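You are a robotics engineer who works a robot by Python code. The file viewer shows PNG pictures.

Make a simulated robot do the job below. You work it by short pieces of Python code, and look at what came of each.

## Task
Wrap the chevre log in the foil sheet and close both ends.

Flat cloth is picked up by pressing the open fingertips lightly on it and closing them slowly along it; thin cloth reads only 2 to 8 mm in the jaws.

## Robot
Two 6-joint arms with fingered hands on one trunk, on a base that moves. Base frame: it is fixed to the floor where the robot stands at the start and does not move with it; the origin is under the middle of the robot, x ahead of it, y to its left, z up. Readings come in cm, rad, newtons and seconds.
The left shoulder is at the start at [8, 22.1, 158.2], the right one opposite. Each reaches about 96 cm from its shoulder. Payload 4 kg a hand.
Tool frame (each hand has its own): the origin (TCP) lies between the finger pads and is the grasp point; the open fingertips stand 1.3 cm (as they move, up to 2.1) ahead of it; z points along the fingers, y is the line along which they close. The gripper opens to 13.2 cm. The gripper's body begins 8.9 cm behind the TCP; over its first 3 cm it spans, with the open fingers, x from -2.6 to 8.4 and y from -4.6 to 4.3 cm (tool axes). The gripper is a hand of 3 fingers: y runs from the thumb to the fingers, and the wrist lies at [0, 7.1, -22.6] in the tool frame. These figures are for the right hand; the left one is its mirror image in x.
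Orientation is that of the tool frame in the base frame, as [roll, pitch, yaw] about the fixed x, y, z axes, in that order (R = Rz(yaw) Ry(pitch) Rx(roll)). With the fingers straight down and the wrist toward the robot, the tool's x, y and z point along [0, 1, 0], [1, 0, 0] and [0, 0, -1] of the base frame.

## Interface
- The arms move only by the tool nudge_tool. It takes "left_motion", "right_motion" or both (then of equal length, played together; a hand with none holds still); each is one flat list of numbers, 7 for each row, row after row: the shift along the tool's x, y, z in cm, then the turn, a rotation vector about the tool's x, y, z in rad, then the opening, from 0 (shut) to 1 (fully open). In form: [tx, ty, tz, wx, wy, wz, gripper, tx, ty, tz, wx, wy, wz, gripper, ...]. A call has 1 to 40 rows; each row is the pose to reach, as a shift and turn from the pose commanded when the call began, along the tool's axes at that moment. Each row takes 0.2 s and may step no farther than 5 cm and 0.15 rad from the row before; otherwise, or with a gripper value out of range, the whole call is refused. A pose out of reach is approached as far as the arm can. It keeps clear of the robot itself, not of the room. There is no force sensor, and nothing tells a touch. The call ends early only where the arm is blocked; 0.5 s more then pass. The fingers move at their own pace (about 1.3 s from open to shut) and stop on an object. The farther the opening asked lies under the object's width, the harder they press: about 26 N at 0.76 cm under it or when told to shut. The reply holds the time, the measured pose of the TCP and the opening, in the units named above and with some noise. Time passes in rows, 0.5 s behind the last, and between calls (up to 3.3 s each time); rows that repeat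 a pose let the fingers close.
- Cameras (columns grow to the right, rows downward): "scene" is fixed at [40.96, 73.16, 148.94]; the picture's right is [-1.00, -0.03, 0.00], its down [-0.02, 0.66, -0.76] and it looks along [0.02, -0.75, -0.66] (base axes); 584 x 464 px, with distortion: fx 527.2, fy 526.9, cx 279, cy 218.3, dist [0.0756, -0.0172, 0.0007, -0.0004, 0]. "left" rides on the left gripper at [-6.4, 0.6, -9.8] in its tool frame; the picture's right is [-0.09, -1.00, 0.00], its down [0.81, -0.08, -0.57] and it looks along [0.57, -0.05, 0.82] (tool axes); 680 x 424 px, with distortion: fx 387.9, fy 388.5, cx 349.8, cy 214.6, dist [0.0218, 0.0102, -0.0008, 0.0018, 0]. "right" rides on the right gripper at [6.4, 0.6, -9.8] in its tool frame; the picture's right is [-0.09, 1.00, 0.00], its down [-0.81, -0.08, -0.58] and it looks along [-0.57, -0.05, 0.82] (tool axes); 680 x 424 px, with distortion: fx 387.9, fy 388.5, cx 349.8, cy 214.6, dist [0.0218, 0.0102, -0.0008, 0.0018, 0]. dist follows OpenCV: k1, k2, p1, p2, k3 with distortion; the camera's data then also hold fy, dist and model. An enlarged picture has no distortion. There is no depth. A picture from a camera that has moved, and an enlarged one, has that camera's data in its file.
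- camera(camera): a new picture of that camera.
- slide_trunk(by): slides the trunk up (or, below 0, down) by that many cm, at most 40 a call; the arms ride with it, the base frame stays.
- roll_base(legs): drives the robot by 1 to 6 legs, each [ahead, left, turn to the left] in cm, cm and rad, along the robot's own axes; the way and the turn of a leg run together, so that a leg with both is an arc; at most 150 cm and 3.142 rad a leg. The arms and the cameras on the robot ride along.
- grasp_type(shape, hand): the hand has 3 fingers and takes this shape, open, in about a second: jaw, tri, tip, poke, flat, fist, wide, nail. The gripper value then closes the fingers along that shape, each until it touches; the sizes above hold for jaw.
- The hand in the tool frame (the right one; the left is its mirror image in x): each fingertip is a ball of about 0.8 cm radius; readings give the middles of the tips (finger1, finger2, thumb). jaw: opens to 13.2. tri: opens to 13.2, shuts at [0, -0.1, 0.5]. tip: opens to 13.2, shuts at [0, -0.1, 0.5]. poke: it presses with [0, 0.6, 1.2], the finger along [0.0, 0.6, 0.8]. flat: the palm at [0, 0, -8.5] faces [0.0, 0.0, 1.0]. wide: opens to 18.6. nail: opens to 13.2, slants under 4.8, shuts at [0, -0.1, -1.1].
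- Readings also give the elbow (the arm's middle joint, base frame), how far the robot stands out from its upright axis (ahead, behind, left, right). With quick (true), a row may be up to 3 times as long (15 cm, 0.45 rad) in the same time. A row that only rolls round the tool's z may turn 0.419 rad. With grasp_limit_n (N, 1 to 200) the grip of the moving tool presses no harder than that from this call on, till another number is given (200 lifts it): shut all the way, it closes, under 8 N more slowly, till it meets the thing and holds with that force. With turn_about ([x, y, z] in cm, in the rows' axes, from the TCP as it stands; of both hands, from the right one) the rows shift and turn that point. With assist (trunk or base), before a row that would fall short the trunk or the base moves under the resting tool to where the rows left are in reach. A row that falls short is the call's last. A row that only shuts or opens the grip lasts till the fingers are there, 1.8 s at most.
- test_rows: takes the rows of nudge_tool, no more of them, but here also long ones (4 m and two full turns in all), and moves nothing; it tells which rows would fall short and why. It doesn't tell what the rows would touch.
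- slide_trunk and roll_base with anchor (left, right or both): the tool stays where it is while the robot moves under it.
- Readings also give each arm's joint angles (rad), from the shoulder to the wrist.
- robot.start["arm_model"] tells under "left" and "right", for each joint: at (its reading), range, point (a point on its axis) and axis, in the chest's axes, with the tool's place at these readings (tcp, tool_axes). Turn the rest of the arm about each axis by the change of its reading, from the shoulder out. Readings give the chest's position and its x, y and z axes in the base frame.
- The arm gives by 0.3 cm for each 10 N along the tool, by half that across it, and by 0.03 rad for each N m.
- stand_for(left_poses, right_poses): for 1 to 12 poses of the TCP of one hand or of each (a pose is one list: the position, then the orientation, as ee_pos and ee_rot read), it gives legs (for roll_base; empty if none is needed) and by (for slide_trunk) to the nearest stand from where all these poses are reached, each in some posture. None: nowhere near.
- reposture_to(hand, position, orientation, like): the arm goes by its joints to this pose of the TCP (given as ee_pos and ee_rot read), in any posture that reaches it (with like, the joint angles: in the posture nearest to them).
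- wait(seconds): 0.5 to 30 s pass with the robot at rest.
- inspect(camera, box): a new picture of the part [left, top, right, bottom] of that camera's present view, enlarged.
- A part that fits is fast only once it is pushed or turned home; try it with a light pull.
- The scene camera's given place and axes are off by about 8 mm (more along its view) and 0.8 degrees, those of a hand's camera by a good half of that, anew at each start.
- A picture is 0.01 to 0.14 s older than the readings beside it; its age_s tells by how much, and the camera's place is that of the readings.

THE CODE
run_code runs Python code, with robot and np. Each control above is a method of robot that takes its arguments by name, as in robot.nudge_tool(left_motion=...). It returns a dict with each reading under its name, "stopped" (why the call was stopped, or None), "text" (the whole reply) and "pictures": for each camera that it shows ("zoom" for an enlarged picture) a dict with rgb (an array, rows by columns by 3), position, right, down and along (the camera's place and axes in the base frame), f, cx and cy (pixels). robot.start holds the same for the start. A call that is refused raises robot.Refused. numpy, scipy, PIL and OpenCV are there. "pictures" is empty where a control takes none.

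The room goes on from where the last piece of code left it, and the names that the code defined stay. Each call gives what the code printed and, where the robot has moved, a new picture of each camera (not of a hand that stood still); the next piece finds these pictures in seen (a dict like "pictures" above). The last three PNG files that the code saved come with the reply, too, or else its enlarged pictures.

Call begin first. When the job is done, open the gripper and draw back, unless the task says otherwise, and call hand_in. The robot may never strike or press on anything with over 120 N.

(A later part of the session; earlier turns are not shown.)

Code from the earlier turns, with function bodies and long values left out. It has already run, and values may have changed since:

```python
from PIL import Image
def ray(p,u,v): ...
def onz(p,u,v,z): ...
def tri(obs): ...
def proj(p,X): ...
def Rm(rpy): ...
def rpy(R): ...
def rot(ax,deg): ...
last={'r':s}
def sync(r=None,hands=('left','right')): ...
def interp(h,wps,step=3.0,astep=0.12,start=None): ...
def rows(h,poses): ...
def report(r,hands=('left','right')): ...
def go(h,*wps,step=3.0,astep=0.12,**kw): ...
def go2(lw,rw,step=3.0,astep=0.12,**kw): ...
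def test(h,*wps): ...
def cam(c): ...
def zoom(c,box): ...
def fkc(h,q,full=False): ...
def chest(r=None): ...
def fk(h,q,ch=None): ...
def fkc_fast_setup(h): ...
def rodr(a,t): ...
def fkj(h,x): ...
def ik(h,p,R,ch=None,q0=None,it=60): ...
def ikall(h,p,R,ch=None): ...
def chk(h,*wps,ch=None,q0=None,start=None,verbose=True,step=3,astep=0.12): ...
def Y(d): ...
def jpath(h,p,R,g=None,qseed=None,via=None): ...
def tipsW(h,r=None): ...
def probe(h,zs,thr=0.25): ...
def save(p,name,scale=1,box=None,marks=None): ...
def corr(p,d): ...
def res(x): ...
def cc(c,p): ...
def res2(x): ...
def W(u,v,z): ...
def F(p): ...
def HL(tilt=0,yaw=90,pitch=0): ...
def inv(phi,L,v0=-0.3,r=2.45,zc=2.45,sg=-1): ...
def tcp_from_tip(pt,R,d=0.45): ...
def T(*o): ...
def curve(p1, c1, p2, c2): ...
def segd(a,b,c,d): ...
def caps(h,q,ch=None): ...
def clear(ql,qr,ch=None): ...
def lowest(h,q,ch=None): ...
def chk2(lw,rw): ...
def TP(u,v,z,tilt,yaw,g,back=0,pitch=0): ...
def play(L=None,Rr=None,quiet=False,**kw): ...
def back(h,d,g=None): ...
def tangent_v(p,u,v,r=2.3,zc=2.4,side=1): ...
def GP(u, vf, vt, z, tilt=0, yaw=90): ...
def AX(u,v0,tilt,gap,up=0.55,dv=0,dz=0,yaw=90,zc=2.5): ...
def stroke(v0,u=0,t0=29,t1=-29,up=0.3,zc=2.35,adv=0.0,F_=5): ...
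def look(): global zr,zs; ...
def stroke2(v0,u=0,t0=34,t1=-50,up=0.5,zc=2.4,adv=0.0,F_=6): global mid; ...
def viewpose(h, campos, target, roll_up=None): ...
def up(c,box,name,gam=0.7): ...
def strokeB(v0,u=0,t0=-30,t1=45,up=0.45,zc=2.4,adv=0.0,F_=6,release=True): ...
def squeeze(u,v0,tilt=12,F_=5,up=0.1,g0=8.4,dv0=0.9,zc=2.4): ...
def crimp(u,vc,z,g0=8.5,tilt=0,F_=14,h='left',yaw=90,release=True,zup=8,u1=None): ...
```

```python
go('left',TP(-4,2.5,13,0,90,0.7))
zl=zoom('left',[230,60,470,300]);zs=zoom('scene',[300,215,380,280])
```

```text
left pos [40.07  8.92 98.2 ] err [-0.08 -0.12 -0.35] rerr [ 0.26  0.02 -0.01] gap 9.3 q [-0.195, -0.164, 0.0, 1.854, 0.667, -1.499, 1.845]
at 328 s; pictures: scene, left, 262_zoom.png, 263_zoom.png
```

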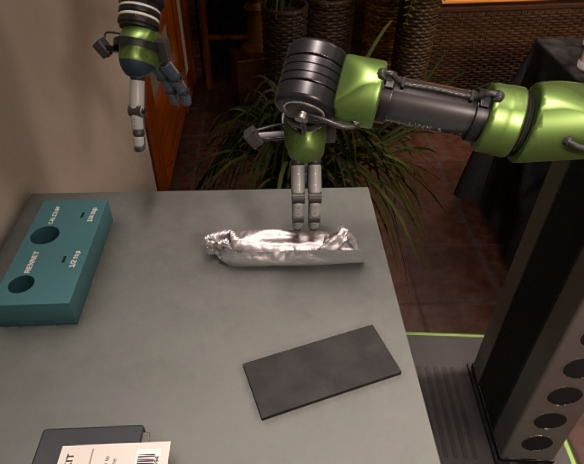

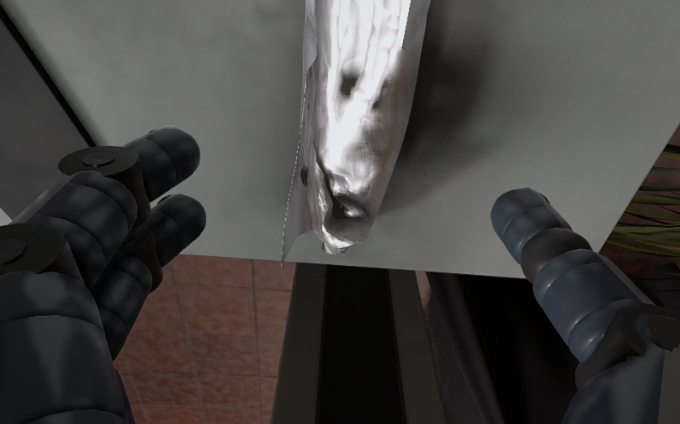

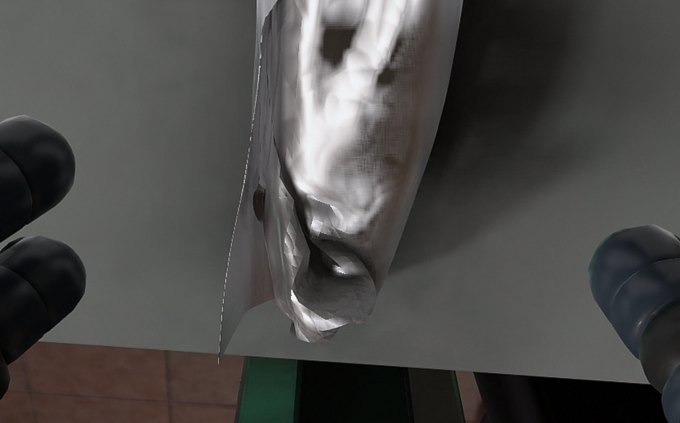

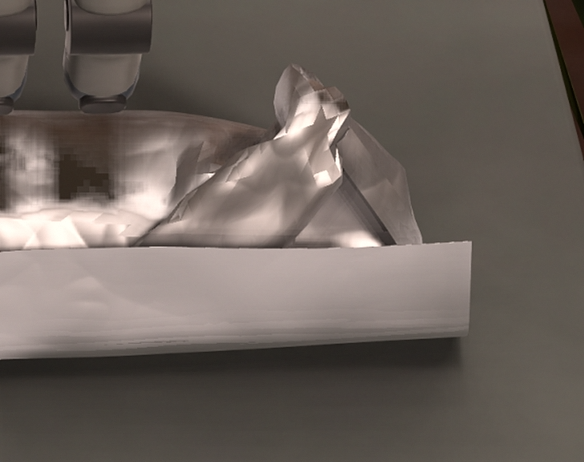

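```python
zl=up('left',[280,130,360,220],'a.png')
go('left',TP(-7,5.5,11,-10,90,0.7))
zl2=up('left',[270,20,450,220],'b.png')
```

```text
left pos [36.74 12.03 96.39] err [-0.22  0.1  -0.15] rerr [0.1  0.18 0.44] gap 9.3 q [0.024, -0.274, 0.0, 1.85, 0.869, -1.541, 1.606]
at 329 s; pictures: scene, left, a.png, b.png
```

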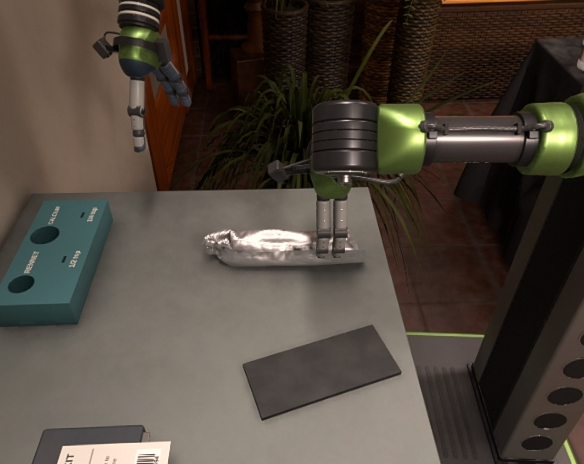

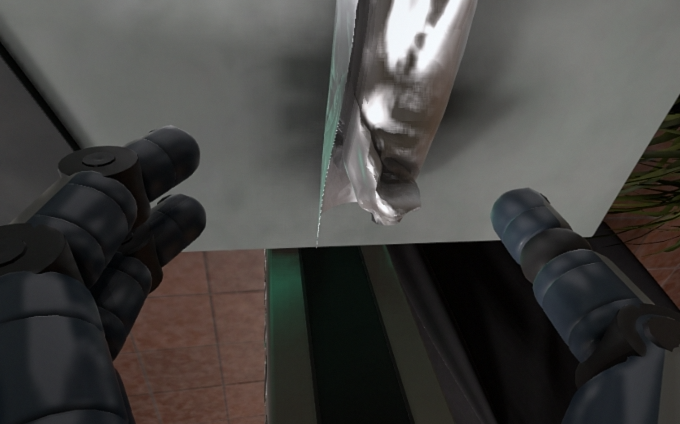

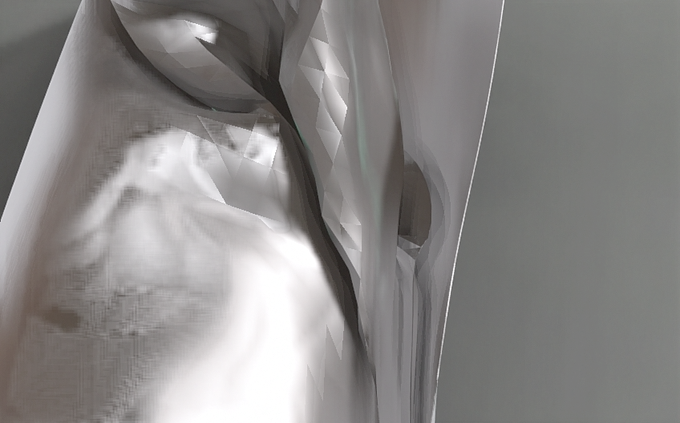

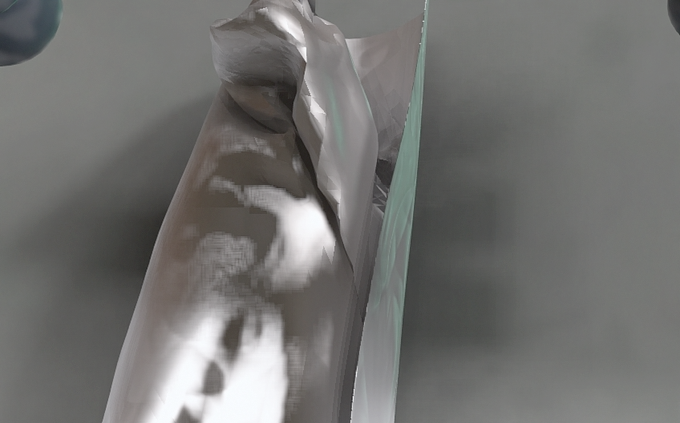

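```python
Lc=cc('left',seen['left']);Zs=cc('scene',zs)
print(T((Zs,295,66),(Lc,385,226)),T((Zs,345,105),(Lc,375,218)),T((Zs,471,241),(Lc,316,248)))
go('left',TP(-10.3,2.6,10.5,0,90,0.03),(None,None,None,3),quiet=True)
go('left',TP(-10.5,2.7,7.5,0,90,0.03),TP(-11.0,2.9,4.6,0,90,0.03),step=0.5)
zs=zoom('scene',[300,215,380,280])
```

```text
(array([-9.82,  3.51,  8.85]), [0.01, 0.01]) (array([-10.93,   3.26,   7.17]), [0.27, 0.27]) (array([-13.74,   5.79,   5.53]), [0.03, 0.03])
left pos [32.97  9.02 89.85] err [-0.17  0.02 -0.3 ] rerr [0.26 0.07 0.16] gap 0.53 q [-0.246, -0.319, 0.0, 1.74, 0.695, -1.255, 1.717]
at 334 s; pictures: scene, left, 271_zoom.png
```

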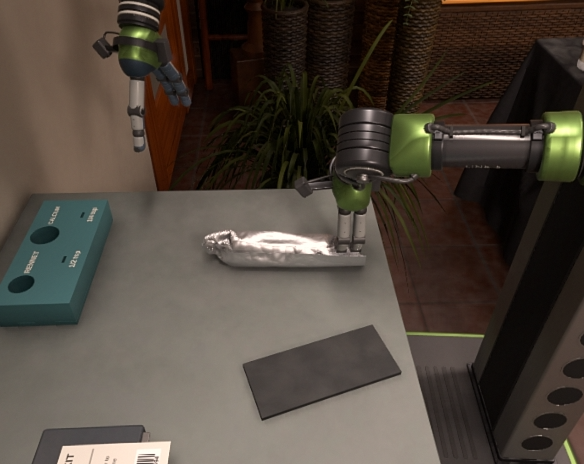

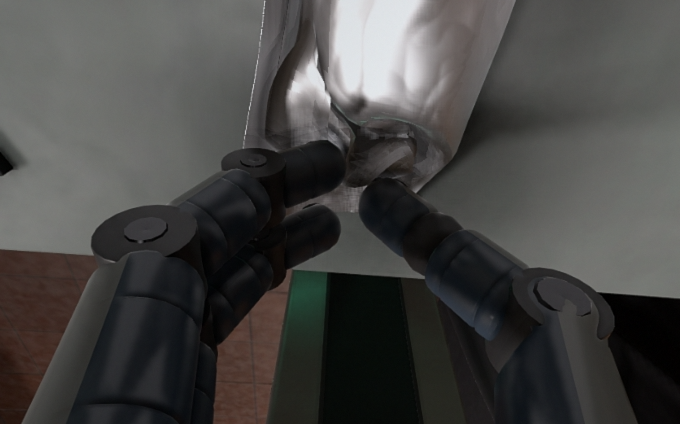

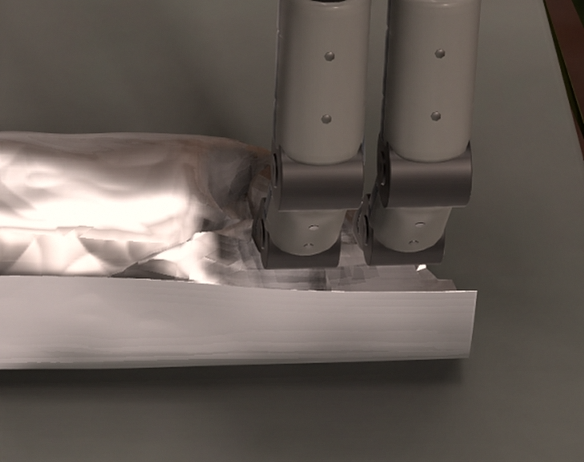

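```python
go('left',TP(-11.0,3.0,3.7,0,90,0.03),step=0.5,quiet=True)
go('left',TP(-11.0,3.0,9.5,0,90,0.03),TP(-11.0,3.0,9.5,0,90,0.7),step=1.5)
zs=zoom('scene',[300,215,380,280]);zl2=up('left',[250,0,470,180],'b.png')
```

```text
left pos [32.96  9.12 94.94] err [-0.17  0.02 -0.11] rerr [0.26 0.07 0.16] gap 9.27 q [-0.243, -0.347, 0.0, 1.911, 0.672, -1.368, 1.808]
at 336 s; pictures: scene, left, b.png
```

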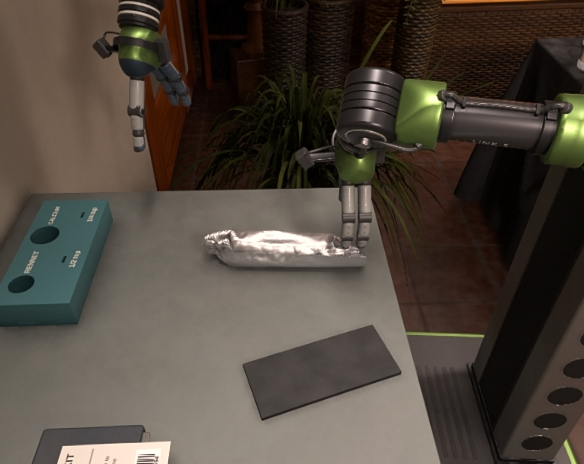

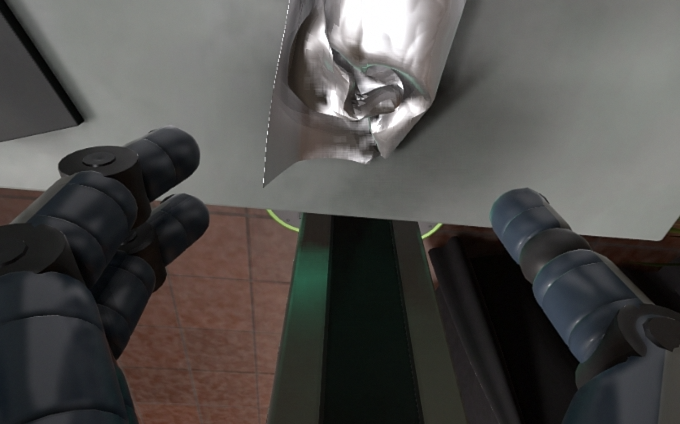

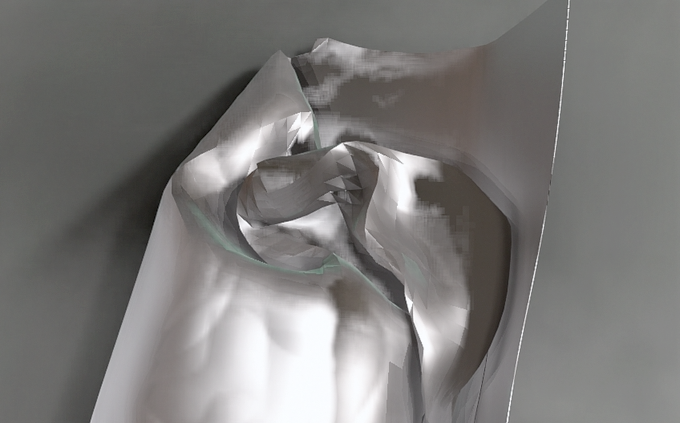

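```python
go('left',TP(-11.0,3.2,2.6,10,90,9.3/13.2,6),TP(-11.0,3.2,2.6,10,90,9.3/13.2),step=1.5,quiet=True,grasp_limit_n=14)
go('left',TP(-10.9,2.6,2.6,10,90,0)+(12,),(None,None,0,3))
print(F(tipsW('left')));look()
```

```text
left pos [33.11  8.77 87.89] err [-0.15  0.14 -0.25] rerr [0.21 0.42 0.27] gap 0.0 q [-0.4, -0.264, 0.0, 1.665, 0.499, -1.199, 1.901]
[[ -9.81   3.29   2.22]
 [-12.26   3.25   2.3 ]
 [-11.04   2.14   2.26]]
at 343 s; pictures: scene, left, 280_zoom.png, 281_zoom.png
```

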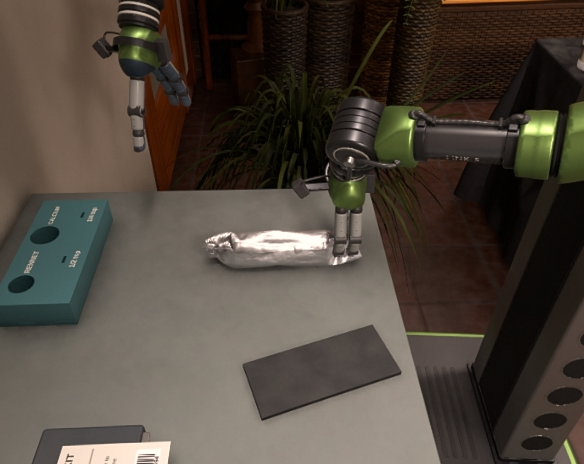

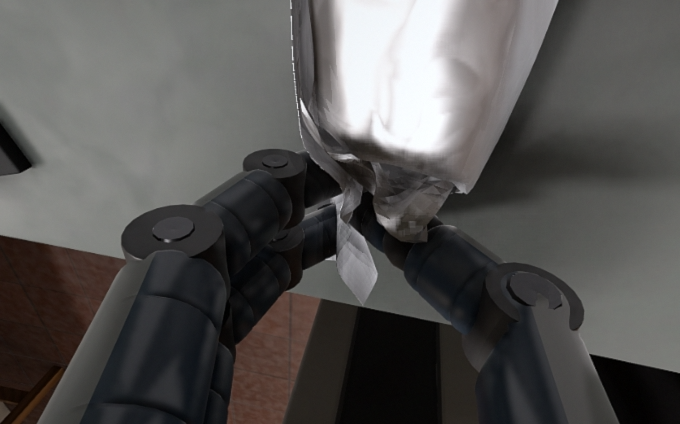

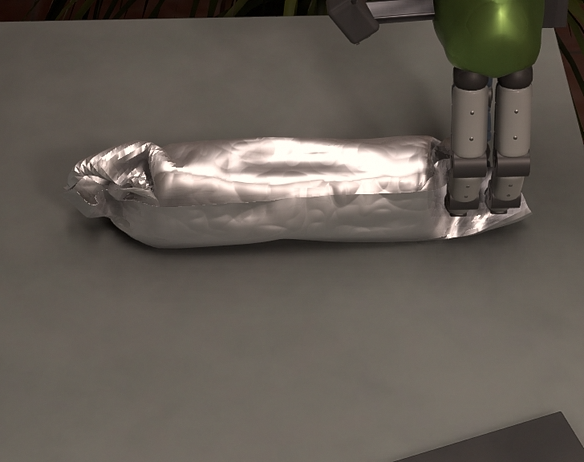

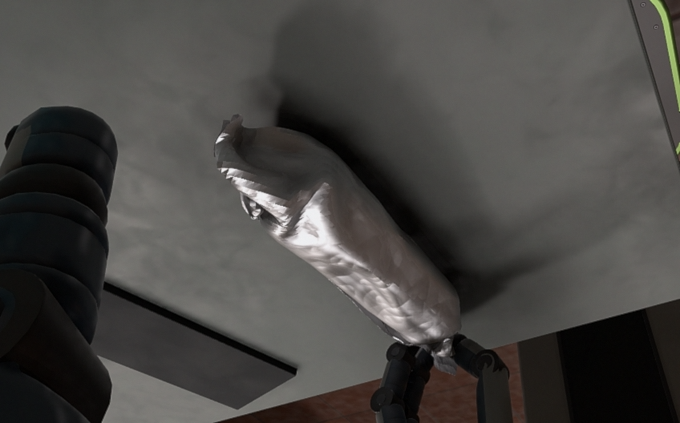

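```python
go('left',TP(-10.9,2.6,2.6,10,90,0.5)+(8,),TP(-10.9,2.6,2.8,10,90,0.55,3),TP(-11.0,3.0,9.5,0,90,0.7),step=1.5)
zs=zoom('scene',[300,215,380,280]);zl2=up('left',[250,0,470,180],'b.png')
Image.fromarray(zs['rgb']).save('a.png')
```

```text
left pos [33.06  9.12 94.85] err [-0.07  0.02 -0.2 ] rerr [0.19 0.3  0.27] gap 9.34 q [-0.239, -0.34, 0.0, 1.904, 0.674, -1.374, 1.805]
at 348 s; pictures: scene, left, b.png, a.png
```

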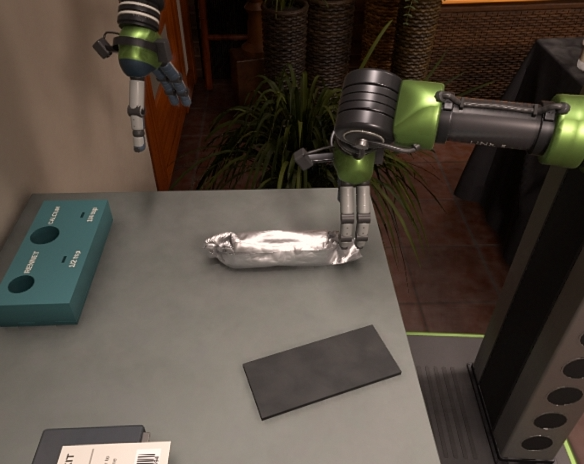

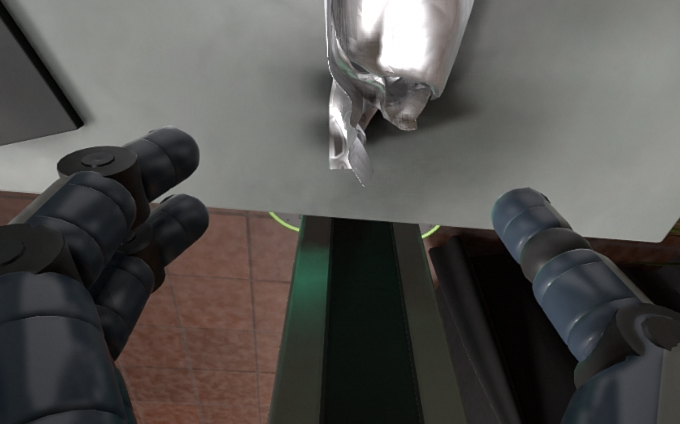

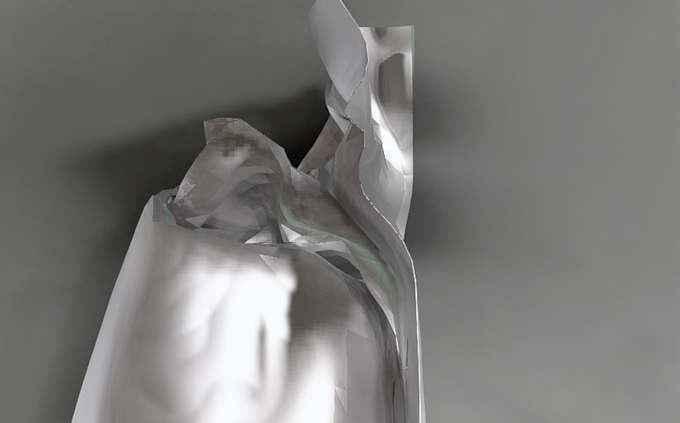

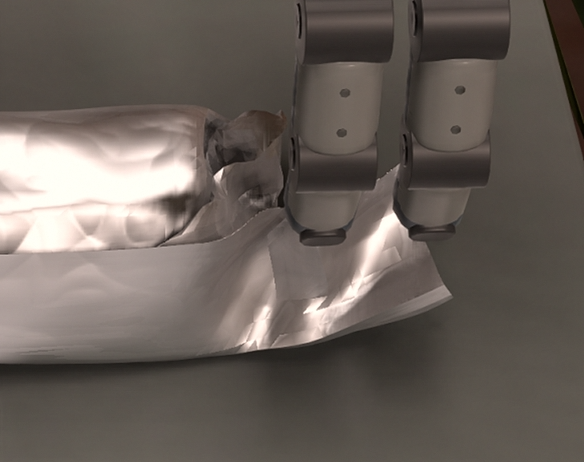

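```python
sync()
hold=AX(4.5,2.1,15,7.5,up=0.0,yaw=-90)
lw=[TP(-12.5,8,10,-12,90,0.03),TP(-12.5,7.5,2.6,-12,90,0.03),TP(-12.5,2,2.6,-12,90,0.03),TP(-11.5,-1,2.6,-12,90,0.03)]
rw=[AX(4.5,2.1,15,8,up=9,yaw=-90),hold,hold,hold]
chk2(lw,rw)
go('left',lw[0])
go('right',(W(10,-4,16),HL(10,-95),0.7),rw[0])
zs=zoom('scene',[180,205,380,320])
```

```text
L e0.01 m0.40 R e0.00 m0.61 (8.2, 'cam', 'wr') (16.2, 'wr') (17.2, 'wr')
L e0.00 m0.45 R e0.01 m0.78 (5.8, 'cam', 'wr') (8.8, 'wr') (8.5, 'wr')
L e0.00 m0.64 R e0.01 m0.86 (1.7, 'cam', 'wr') (8.8, 'wr') (8.5, 'wr')
L e0.00 m0.77 R e0.01 m0.86 (-0.8, 'cam', 'wr') (8.8, 'wr') (8.5, 'wr')
left pos [31.43 14.15 95.33] err [ 0.11  0.06 -0.21] rerr [-0.18 -0.01 -0.01] gap 7.05 q [0.157, -0.405, 0.0, 1.906, 0.904, -1.6, 1.457]
right pos [48.82  6.77 96.71] err [ 0.01  0.03 -0.02] rerr [ 0.05 -0.05  0.07] gap 7.92 q [-0.37, 0.183, 0.0, 1.344, 0.946, -1.297, 1.712]
at 352 s; pictures: scene, right, left, 289_zoom.png
```

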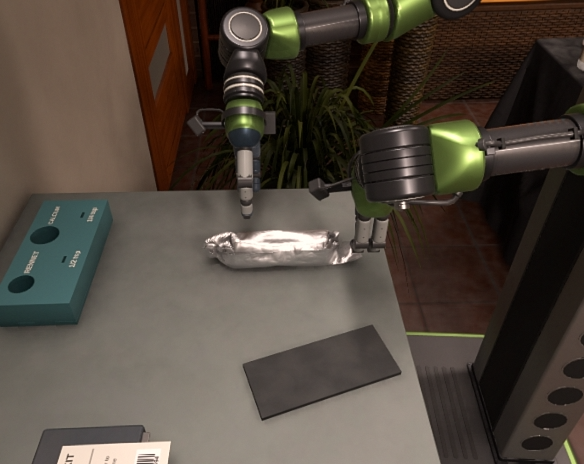

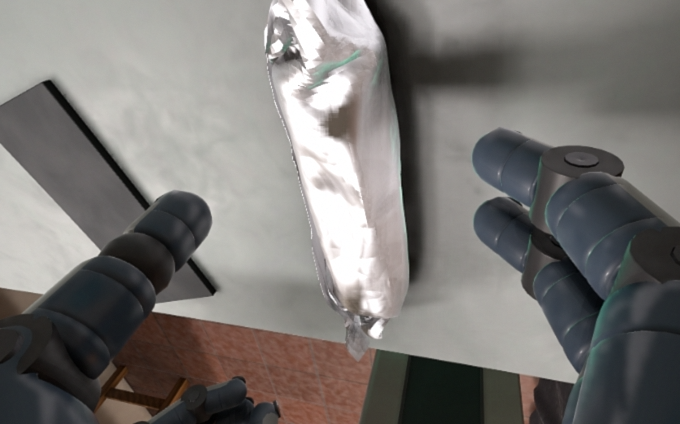

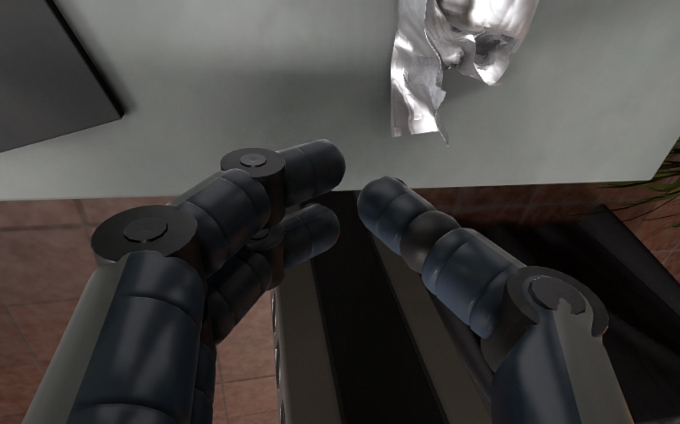

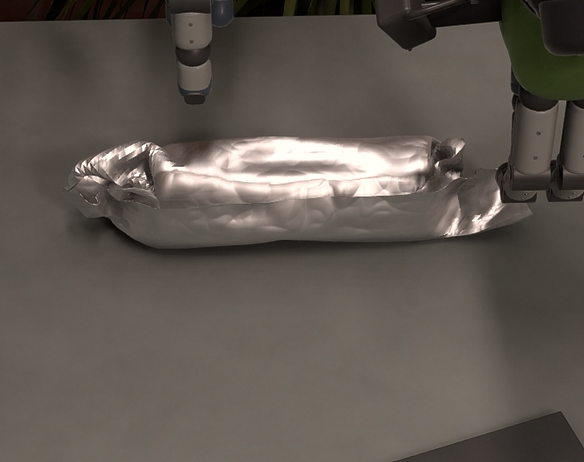

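```python
Rc=cc('right',seen['right']);Lc=cc('left',seen['left']);Zs=cc('scene',zs)
print('R back',[tangent_v(Rc,*uv,side=-1,r=2.45,zc=2.4) for uv in [(387,60),(398,130),(403,200),(409,270)]])
print('R front',[tangent_v(Rc,*uv,side=1,r=2.45,zc=2.4) for uv in [(270,80),(293,150),(306,210),(316,270)]])
print('fin top corner',T((Lc,450,147),(Rc,358,361)))
print('fin bottom corner',T((Lc,394,137),(Zs,533,212)))
print('crumple',T((Lc,490,85),(Rc,377,339)))
hold=AX(5.2,2.1,20,7.5,up=0.0,yaw=-90)
lw=[TP(-12.5,8,10,-12,95,0.03),TP(-12.3,7.5,2.6,-12,95,0.03),TP(-12.3,3,2.6,-12,110,0.03),TP(-12.0,0.5,2.6,-12,120,0.03,pitch=-8),TP(-11.0,-0.5,2.6,-12,125,0.03,pitch=-10)]
rw=[AX(5.2,2.1,20,8,up=6,yaw=-90),hold,hold,hold,hold]
chk2(lw,rw)
```

```text
R back [array([6.45, 2.29]), array([3.02, 1.84]), array([-1.23,  1.64]), array([-6.63,  1.34])]
R front [array([6.11, 3.07]), array([2.46, 2.58]), array([-1.39,  2.5 ]), array([-6.18,  2.6 ])]
fin top corner (array([-13.09,   2.18,   5.01]), [0.02, 0.02])
fin bottom corner (array([-13.94,   3.83,   2.06]), [0.02, 0.02])
crumple (array([-10.44,   0.79,   4.74]), [0.17, 0.17])
L e0.00 m0.46 R e0.00 m0.74 (10.0, 'cam', 'wr') (16.2, 'wr') (13.8, 'wr')
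L e0.00 m0.51 R e0.01 m0.78 (7.6, 'cam', 'wr') (8.8, 'wr') (8.2, 'wr')
L e0.00 m0.71 R e0.01 m0.78 (6.1, 'cam', 'wr') (8.8, 'wr') (8.2, 'wr')
L e0.01 m0.70 R e0.01 m0.78 (7.0, 'cam', 'wr') (8.7, 'wr') (8.2, 'wr')
L e0.01 m0.71 R e0.01 m0.78 (6.7, 'cam', 'wr') (8.6, 'wr') (8.2, 'wr')
at 352 s; pictures: none, as the robot has not moved
```

```python
go('right',AX(5.2,2.55,20,8,up=5,yaw=-90),AX(5.2,2.55,20,7.0,up=0.1,dz=0.25,yaw=-90),step=1.5,quiet=True,grasp_limit_n=6)
go('right',AX(5.2,2.55,20,5.0,up=0.1,yaw=-90)+(5,),(None,None,0.2,4),(None,None,0.2,2))
print(F(tipsW('right')))
go('left',TP(-12.3,8,6,-12,95,0.03),TP(-12.3,7.8,2.7,-12,95,0.03),step=1.5,quiet=True)
go('left',TP(-12.2,3,2.7,-12,110,0.03),step=0.5)
zs=zoom('scene',[280,205,380,285])
```

```text
right pos [49.23  9.53 87.96] err [-0.11  0.05 -0.16] rerr [0.19 0.13 0.3 ] gap 4.83 q [-0.389, 0.328, 0.0, 0.834, 1.171, -1.105, 1.344]
[[ 6.29 -0.42  1.31]
 [ 3.88 -0.58  1.21]
 [ 5.1   5.43  3.54]]
left pos [31.93  9.06 88.25] err [ 0.   -0.06  0.01] rerr [-0.    0.24 -0.14] gap 0.27 q [-0.101, -0.398, 0.0, 1.688, 0.946, -1.051, 1.712]
at 361 s; pictures: scene, right, left, 295_zoom.png
```

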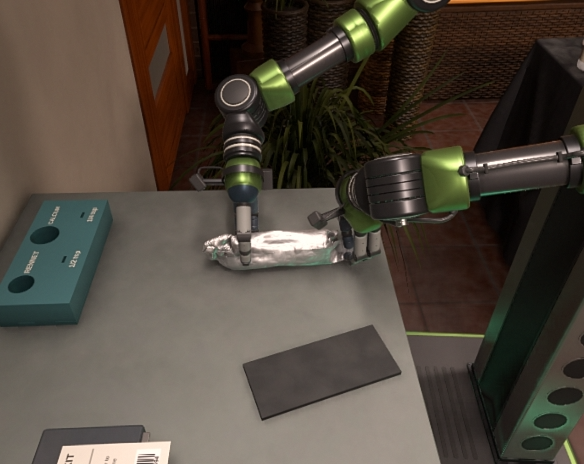

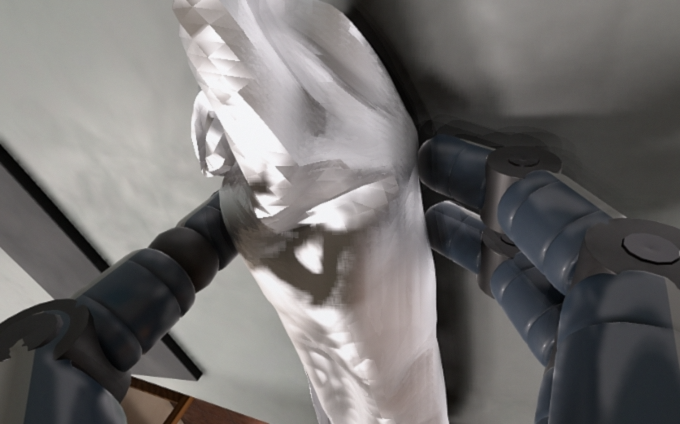

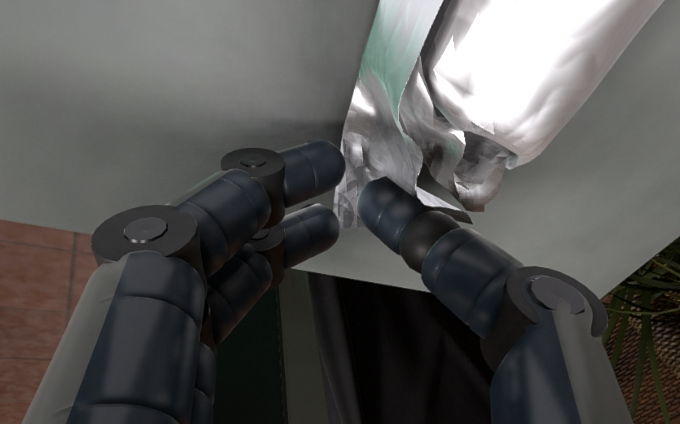

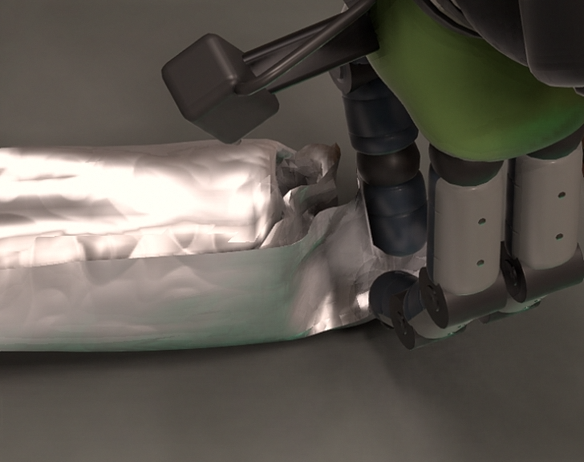

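```python
go('left',TP(-12.3,5.8,2.7,-12,110,0.03),TP(-12.0,6.0,1.6,-12,110,0.03),step=1,quiet=True)
go('left',TP(-11.9,3,1.7,-12,112,0.03),TP(-11.9,0.8,1.9,-12,120,0.03,pitch=-5),step=0.5)
print(F(tipsW('left')),F(tipsW('right')))
zs=zoom('scene',[280,205,380,285])
```

```text
left pos [32.38  6.91 87.38] err [ 0.05 -0.03 -0.06] rerr [-0.31  0.27 -0.15] gap 0.38 q [-0.26, -0.431, 0.0, 1.672, 0.963, -0.724, 1.854]
[[-11.36   2.29   1.42]
 [-13.38   1.03   1.59]
 [-11.28  -0.31   2.19]] [[ 6.28 -0.41  1.33]
 [ 3.86 -0.53  1.24]
 [ 5.09  5.45  3.55]]
at 365 s; pictures: scene, left, 299_zoom.png
```

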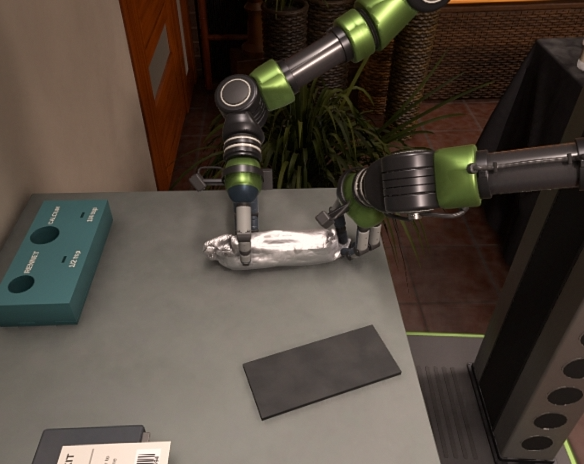

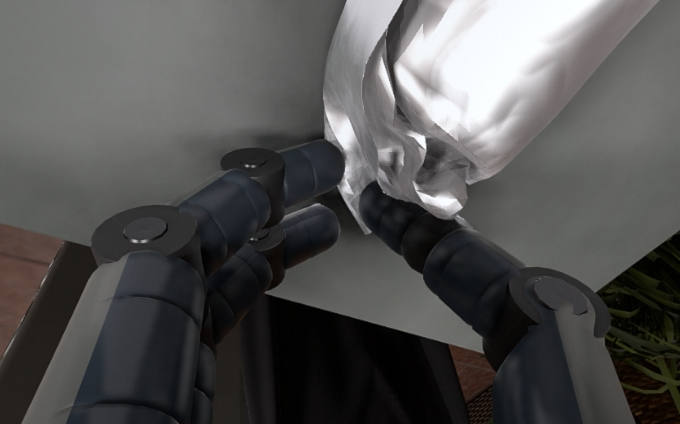

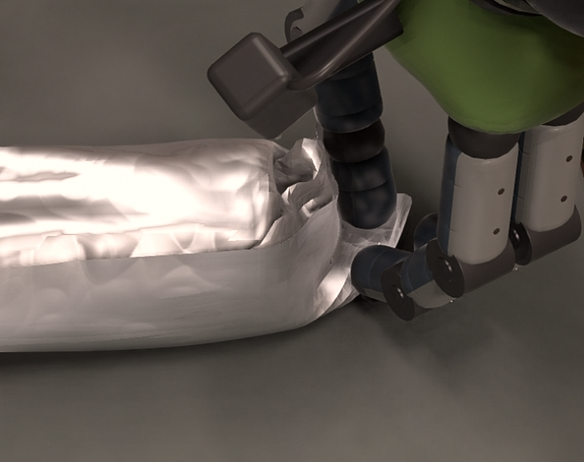

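```python
go('left',TP(-10.6,0.0,1.9,-12,122,0.03,pitch=-5),step=0.4,quiet=True)
go('left',TP(-12.5,1.5,3.0,-12,115,0.03,pitch=-5),TP(-12.3,2.5,3.9,-12,112,0.03,pitch=-5),step=1,quiet=True)
go('left',TP(-10.7,1.6,3.9,-12,112,0.03,pitch=-5),step=0.4)
print(F(tipsW('left')),F(tipsW('right')))
go('left',TP(-13,2.5,4.5,-12,112,0.03,pitch=-5),TP(-13,3.5,9.5,-12,100,0.03),TP(-13,3.5,9.5,-12,100,0.7),step=1.5,quiet=True)
zs=zoom('scene',[280,205,380,285]);zl2=up('left',[250,0,500,180],'b.png')
Image.fromarray(zs['rgb']).save('a.png')
```

```text
left pos [33.39  7.7  89.34] err [-0.09 -0.12 -0.1 ] rerr [-0.26 -0.24 -0.09] gap 0.32 q [-0.18, -0.417, 0.0, 1.723, 0.962, -0.906, 1.733]
[[ -9.95   2.76   3.51]
 [-12.26   1.96   3.5 ]
 [-10.42   0.47   4.14]] [[ 6.29 -0.42  1.33]
 [ 3.87 -0.54  1.24]
 [ 5.1   5.44  3.55]]
at 372 s; pictures: scene, left, b.png, a.png
```

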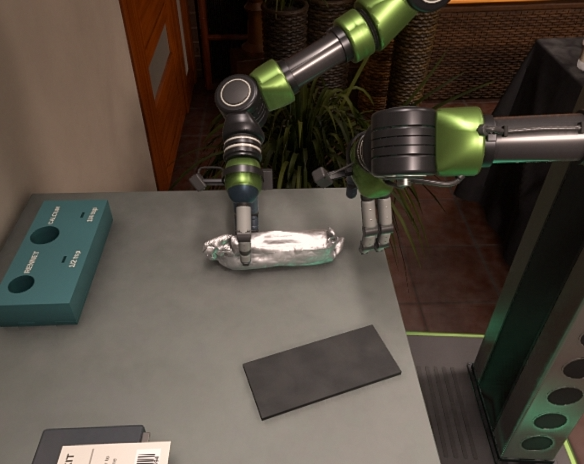

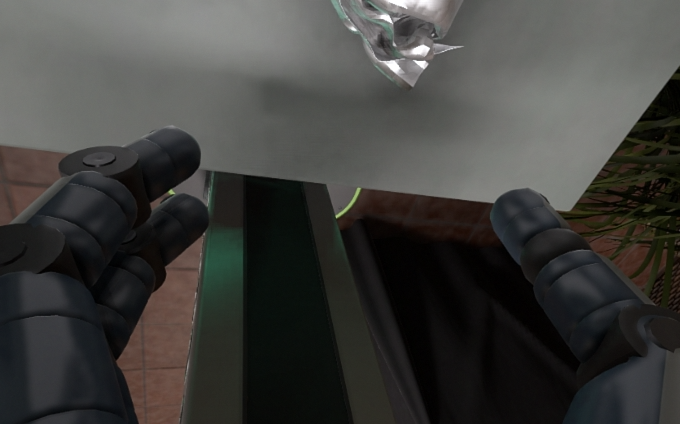

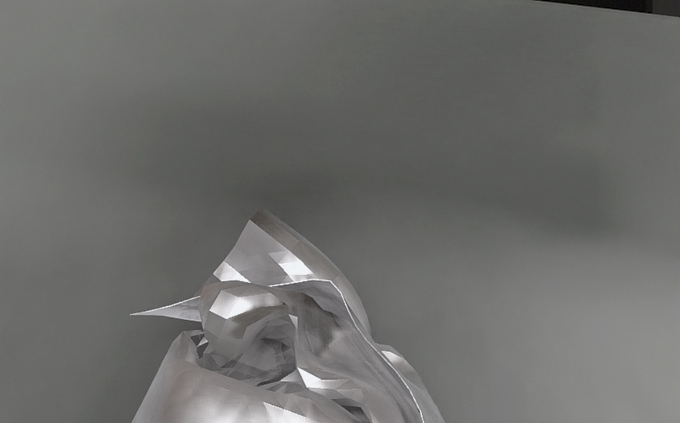

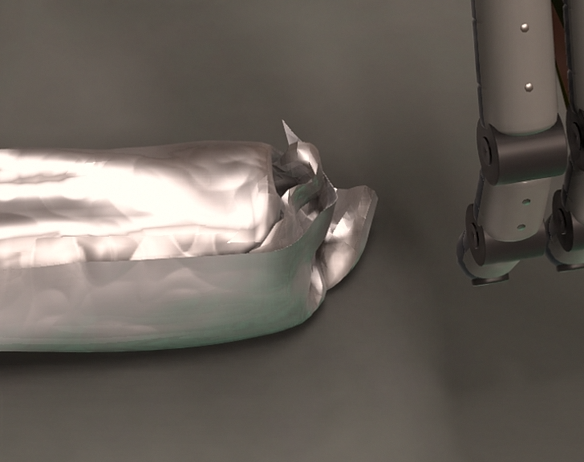

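```python
go('right',AX(5.2,2.55,20,7.0,up=0.1,dz=0.3,yaw=-90)+(6,),AX(5.2,2.55,20,7.6,up=6,dz=0.3,yaw=-90),step=1.5,quiet=True)
go('left',TP(-10,12,14,-10,100,0.7),quiet=True)
go('right',TP(12.5,2.8,9,0,-90,0.8))
zr=up('right',[250,80,470,300],'a.png',0.6)
go('right',TP(8,2.8,9,0,-90,0.8,pitch=-12))
zr=up('right',[250,0,470,220],'b.png',0.6)
```

```text
right pos [56.57 10.39 94.55] err [-0.03  0.01  0.  ] rerr [0.01 0.4  0.35] gap 10.47 q [-0.478, 0.531, 0.0, 0.836, 0.705, -1.155, 1.759]
right pos [51.95 10.39 94.65] err [-0.07  0.3   0.11] rerr [0.14 0.03 0.27] gap 10.47 q [-0.56, 0.251, 0.0, 1.253, 0.602, -1.052, 1.803]
at 379 s; pictures: scene, right, left, a.png, b.png
```

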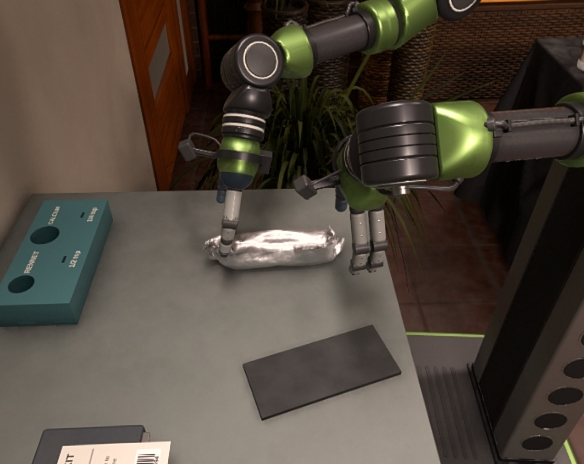

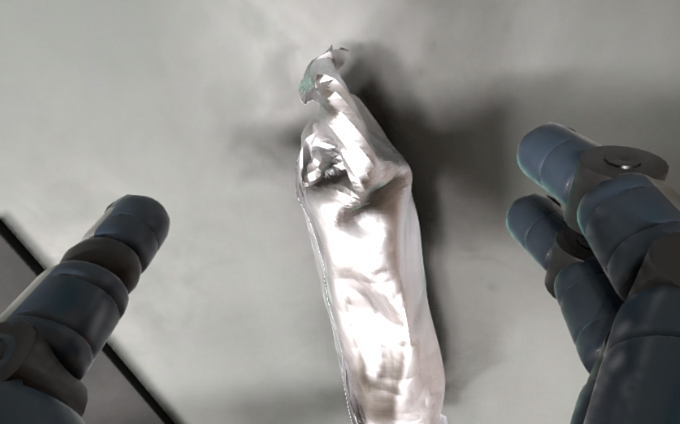

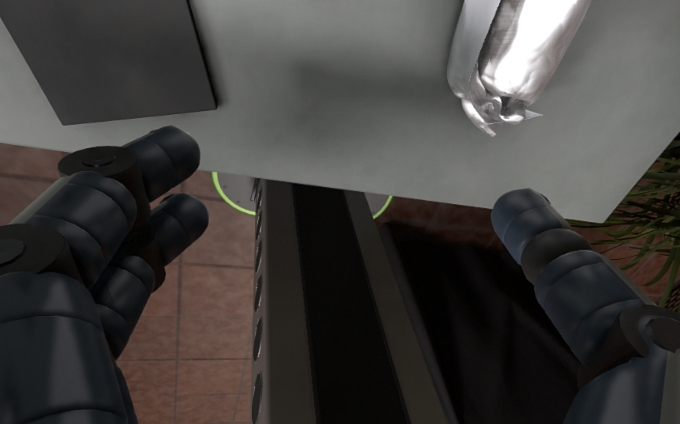

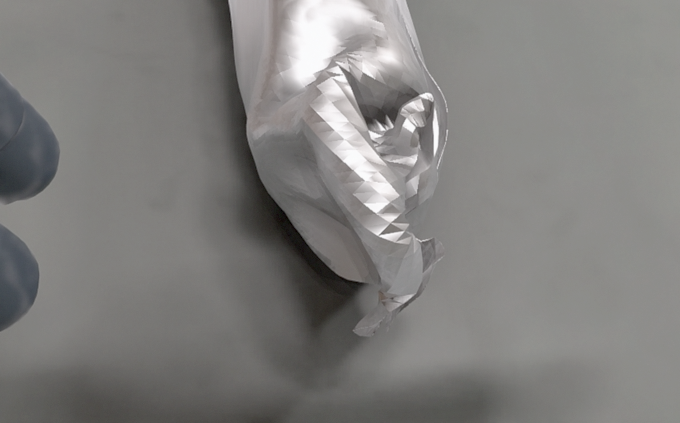

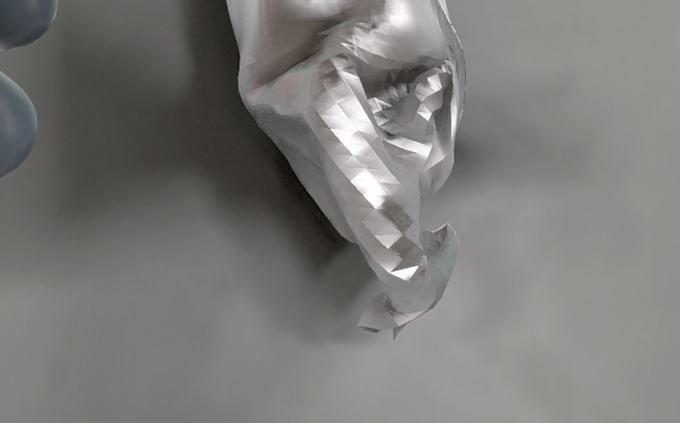

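```python
Rc=cc('right',seen['right'])
print('R back',[tangent_v(Rc,*uv,side=-1,r=2.45,zc=2.4) for uv in [(420,230),(430,320),(444,390)]])
print('R front',[tangent_v(Rc,*uv,side=1,r=2.45,zc=2.4) for uv in [(310,230),(335,320),(346,400)]])
go('right',TP(12,-2,15,0,-95,1.0),([64,-4,104],rot('y',5)@Y(-105),1.0),quiet=True)
go('left',AX(-5,2.2,20,8,up=9),quiet=True)
squeeze(-5.0,2.1,tilt=28,up=0.35,g0=7.2,dv0=0.0,zc=2.5)
squeeze(-0.5,2.2,tilt=28,up=0.35,g0=7.2,dv0=0.0,zc=2.5)
go('left',AX(4,2.2,10,8,up=12));look()
```

```text
R back [array([3.94, 2.18]), array([-1.5 ,  1.76]), array([-6.53,  1.01])]
R front [array([4.43, 2.76]), array([-1.16,  2.1 ]), array([-7.13,  2.06])]
squeeze -5.0 [[-3.91, 4.59, 4.34], [-6.13, 4.46, 4.35], [-5.07, -0.96, 1.52]] 4.62
squeeze -0.5 [[0.62, 4.74, 4.18], [-1.82, 4.71, 4.05], [-0.53, -0.9, 1.27]] 4.62
left pos [48.07  7.25 99.69] err [-0.22  0.16 -0.17] rerr [-0.18  0.16  0.1 ] gap 7.91 q [-0.291, 0.087, 0.0, 1.66, 0.49, -1.55, 1.963]
at 401 s; pictures: scene, right, left, 324_zoom.png, 325_zoom.png
```

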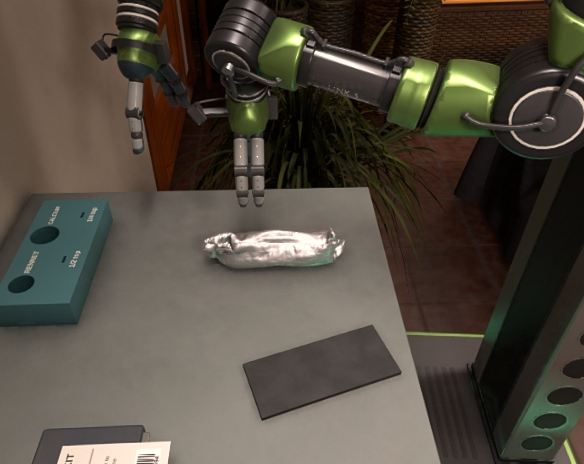

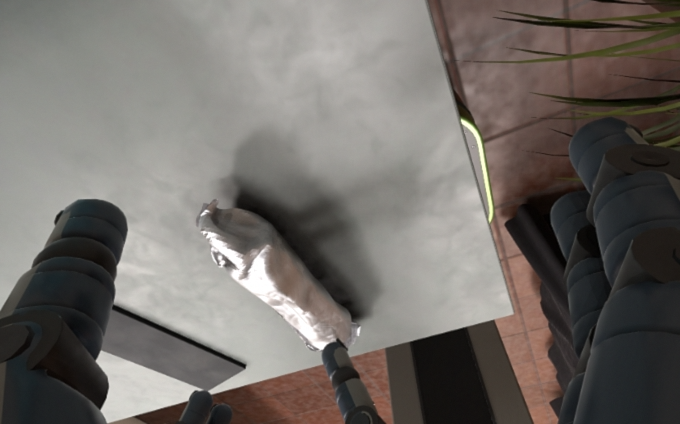

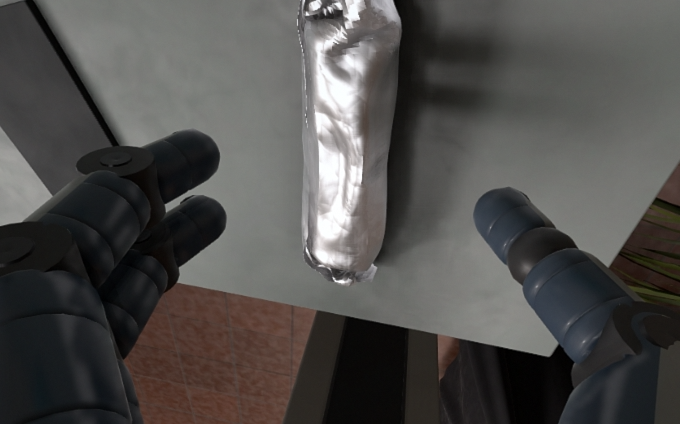

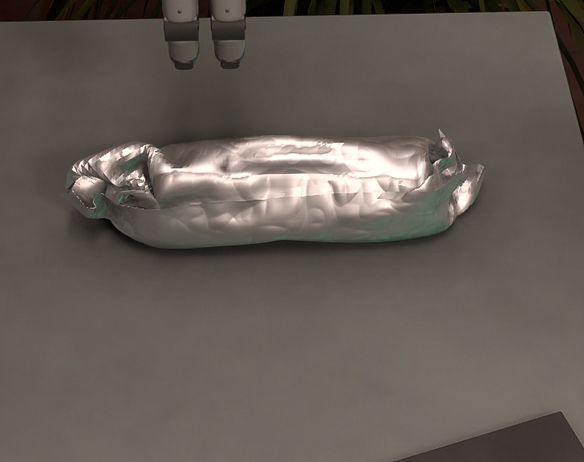

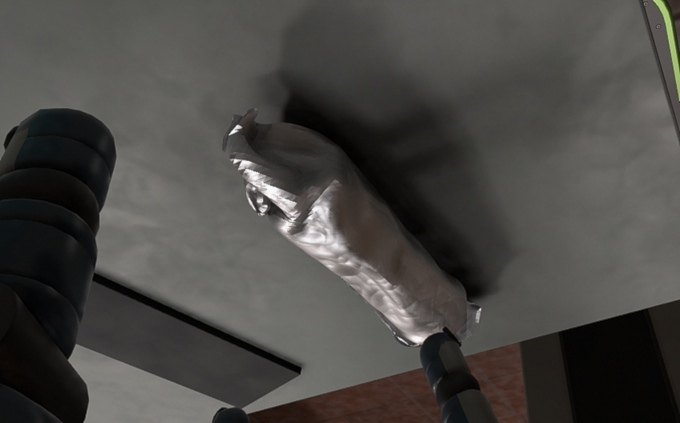

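```python
def turn(u,v,y0,y1,u1=None,v1=None,lift=0.8):
    u1=u if u1 is None else u1;v1=v if v1 is None else v1
    wp=[TP(u,v,9,0,y0,0.62),TP(u,v,1.9,0,y0,0.62),TP(u,v,1.9+lift,0,y0,0.2),TP(u1,v1,1.9+lift,0,y1,0.2),TP(u1,v1,1.9,0,y1,0.2),TP(u1,v1,9,0,y1,0.6)]
    q,w=chk('left',*wp)
    if w[0]>0.2: return False
    go('left',*wp[:2],step=1.5,quiet=True,grasp_limit_n=6.5)
    go('left',(None,None,0.2,6),(None,None,0.2,3),quiet=True);print('gap',last['r']['left_finger_gap'])
    go('left',wp[2]+(3,),wp[3],wp[4]+(3,),step=1,astep=0.07,quiet=True);print('gap',last['r']['left_finger_gap'])
    go('left',(None,None,0.6,7),wp[5],step=1.5,quiet=True);return True
turn(0.3,2.15,94,150)
def azview(h,end,az,dist=19,zc=7.5,zt=2.6):
    d=np.array([np.cos(np.radians(az)),np.sin(np.radians(az)),0])
    return viewpose(h,W(*(np.array([end[0],end[1],zc])+d*dist)),W(end[0],end[1],zt))
```

```text
left worst err 0.01 min margin 0.04 q end [-0.32 -0.16  0.    1.74  0.12 -0.89  2.96] 
gap 4.54
gap 4.47
at 416 s; pictures: scene, left
```

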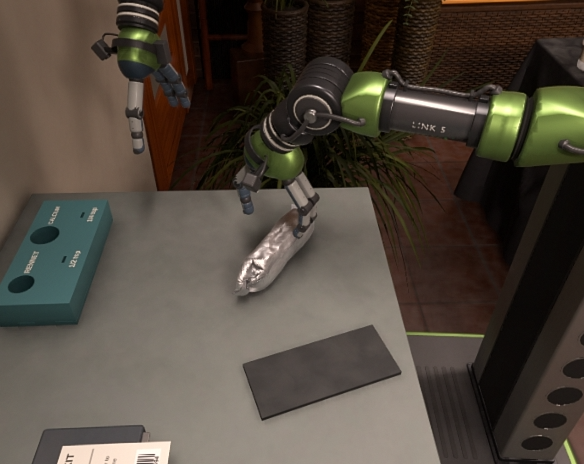

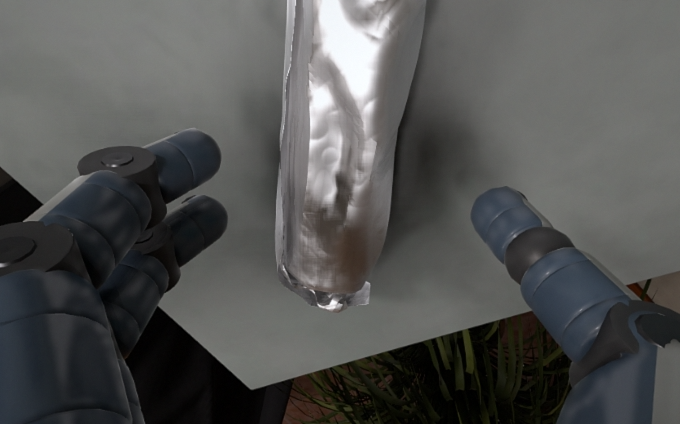

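```python
p,R=azview('left',(4.15,8.8),62,dist=23,zc=8)
wp=[TP(5,10,12,-5,135,1.0),(p+[0,0,5],R,1.0),(p,R,1.0)]
q,w=chk('left',*wp);print(F(p),lowest('left',q),F(p+np.array([[1.2,7.4,.5],[-1.2,7.4,.5],[0,-7.5,.4]])@R.T))
if w[0]<0.2:
    go('left',*wp);zl=up('left',[280,150,420,280],'a.png',0.65)
```

```text
left worst err 0.01 min margin 0.25 q end [ 0.45  0.59  0.    0.37  1.09 -1.27  1.93] 
[ 9.67 19.09  4.99] (5.4, 'cam') [[ 2.72 21.95  4.92]
 [ 3.76 23.42  3.33]
 [15.9  14.9   5.2 ]]
left pos [52.86 26.27 89.88] err [ 0.11 -0.19 -0.21] rerr [-0.18 -0.13 -0.24] gap 13.14 q [0.447, 0.548, 0.0, 0.445, 1.089, -1.292, 1.951]
at 419 s; pictures: scene, left, a.png
```

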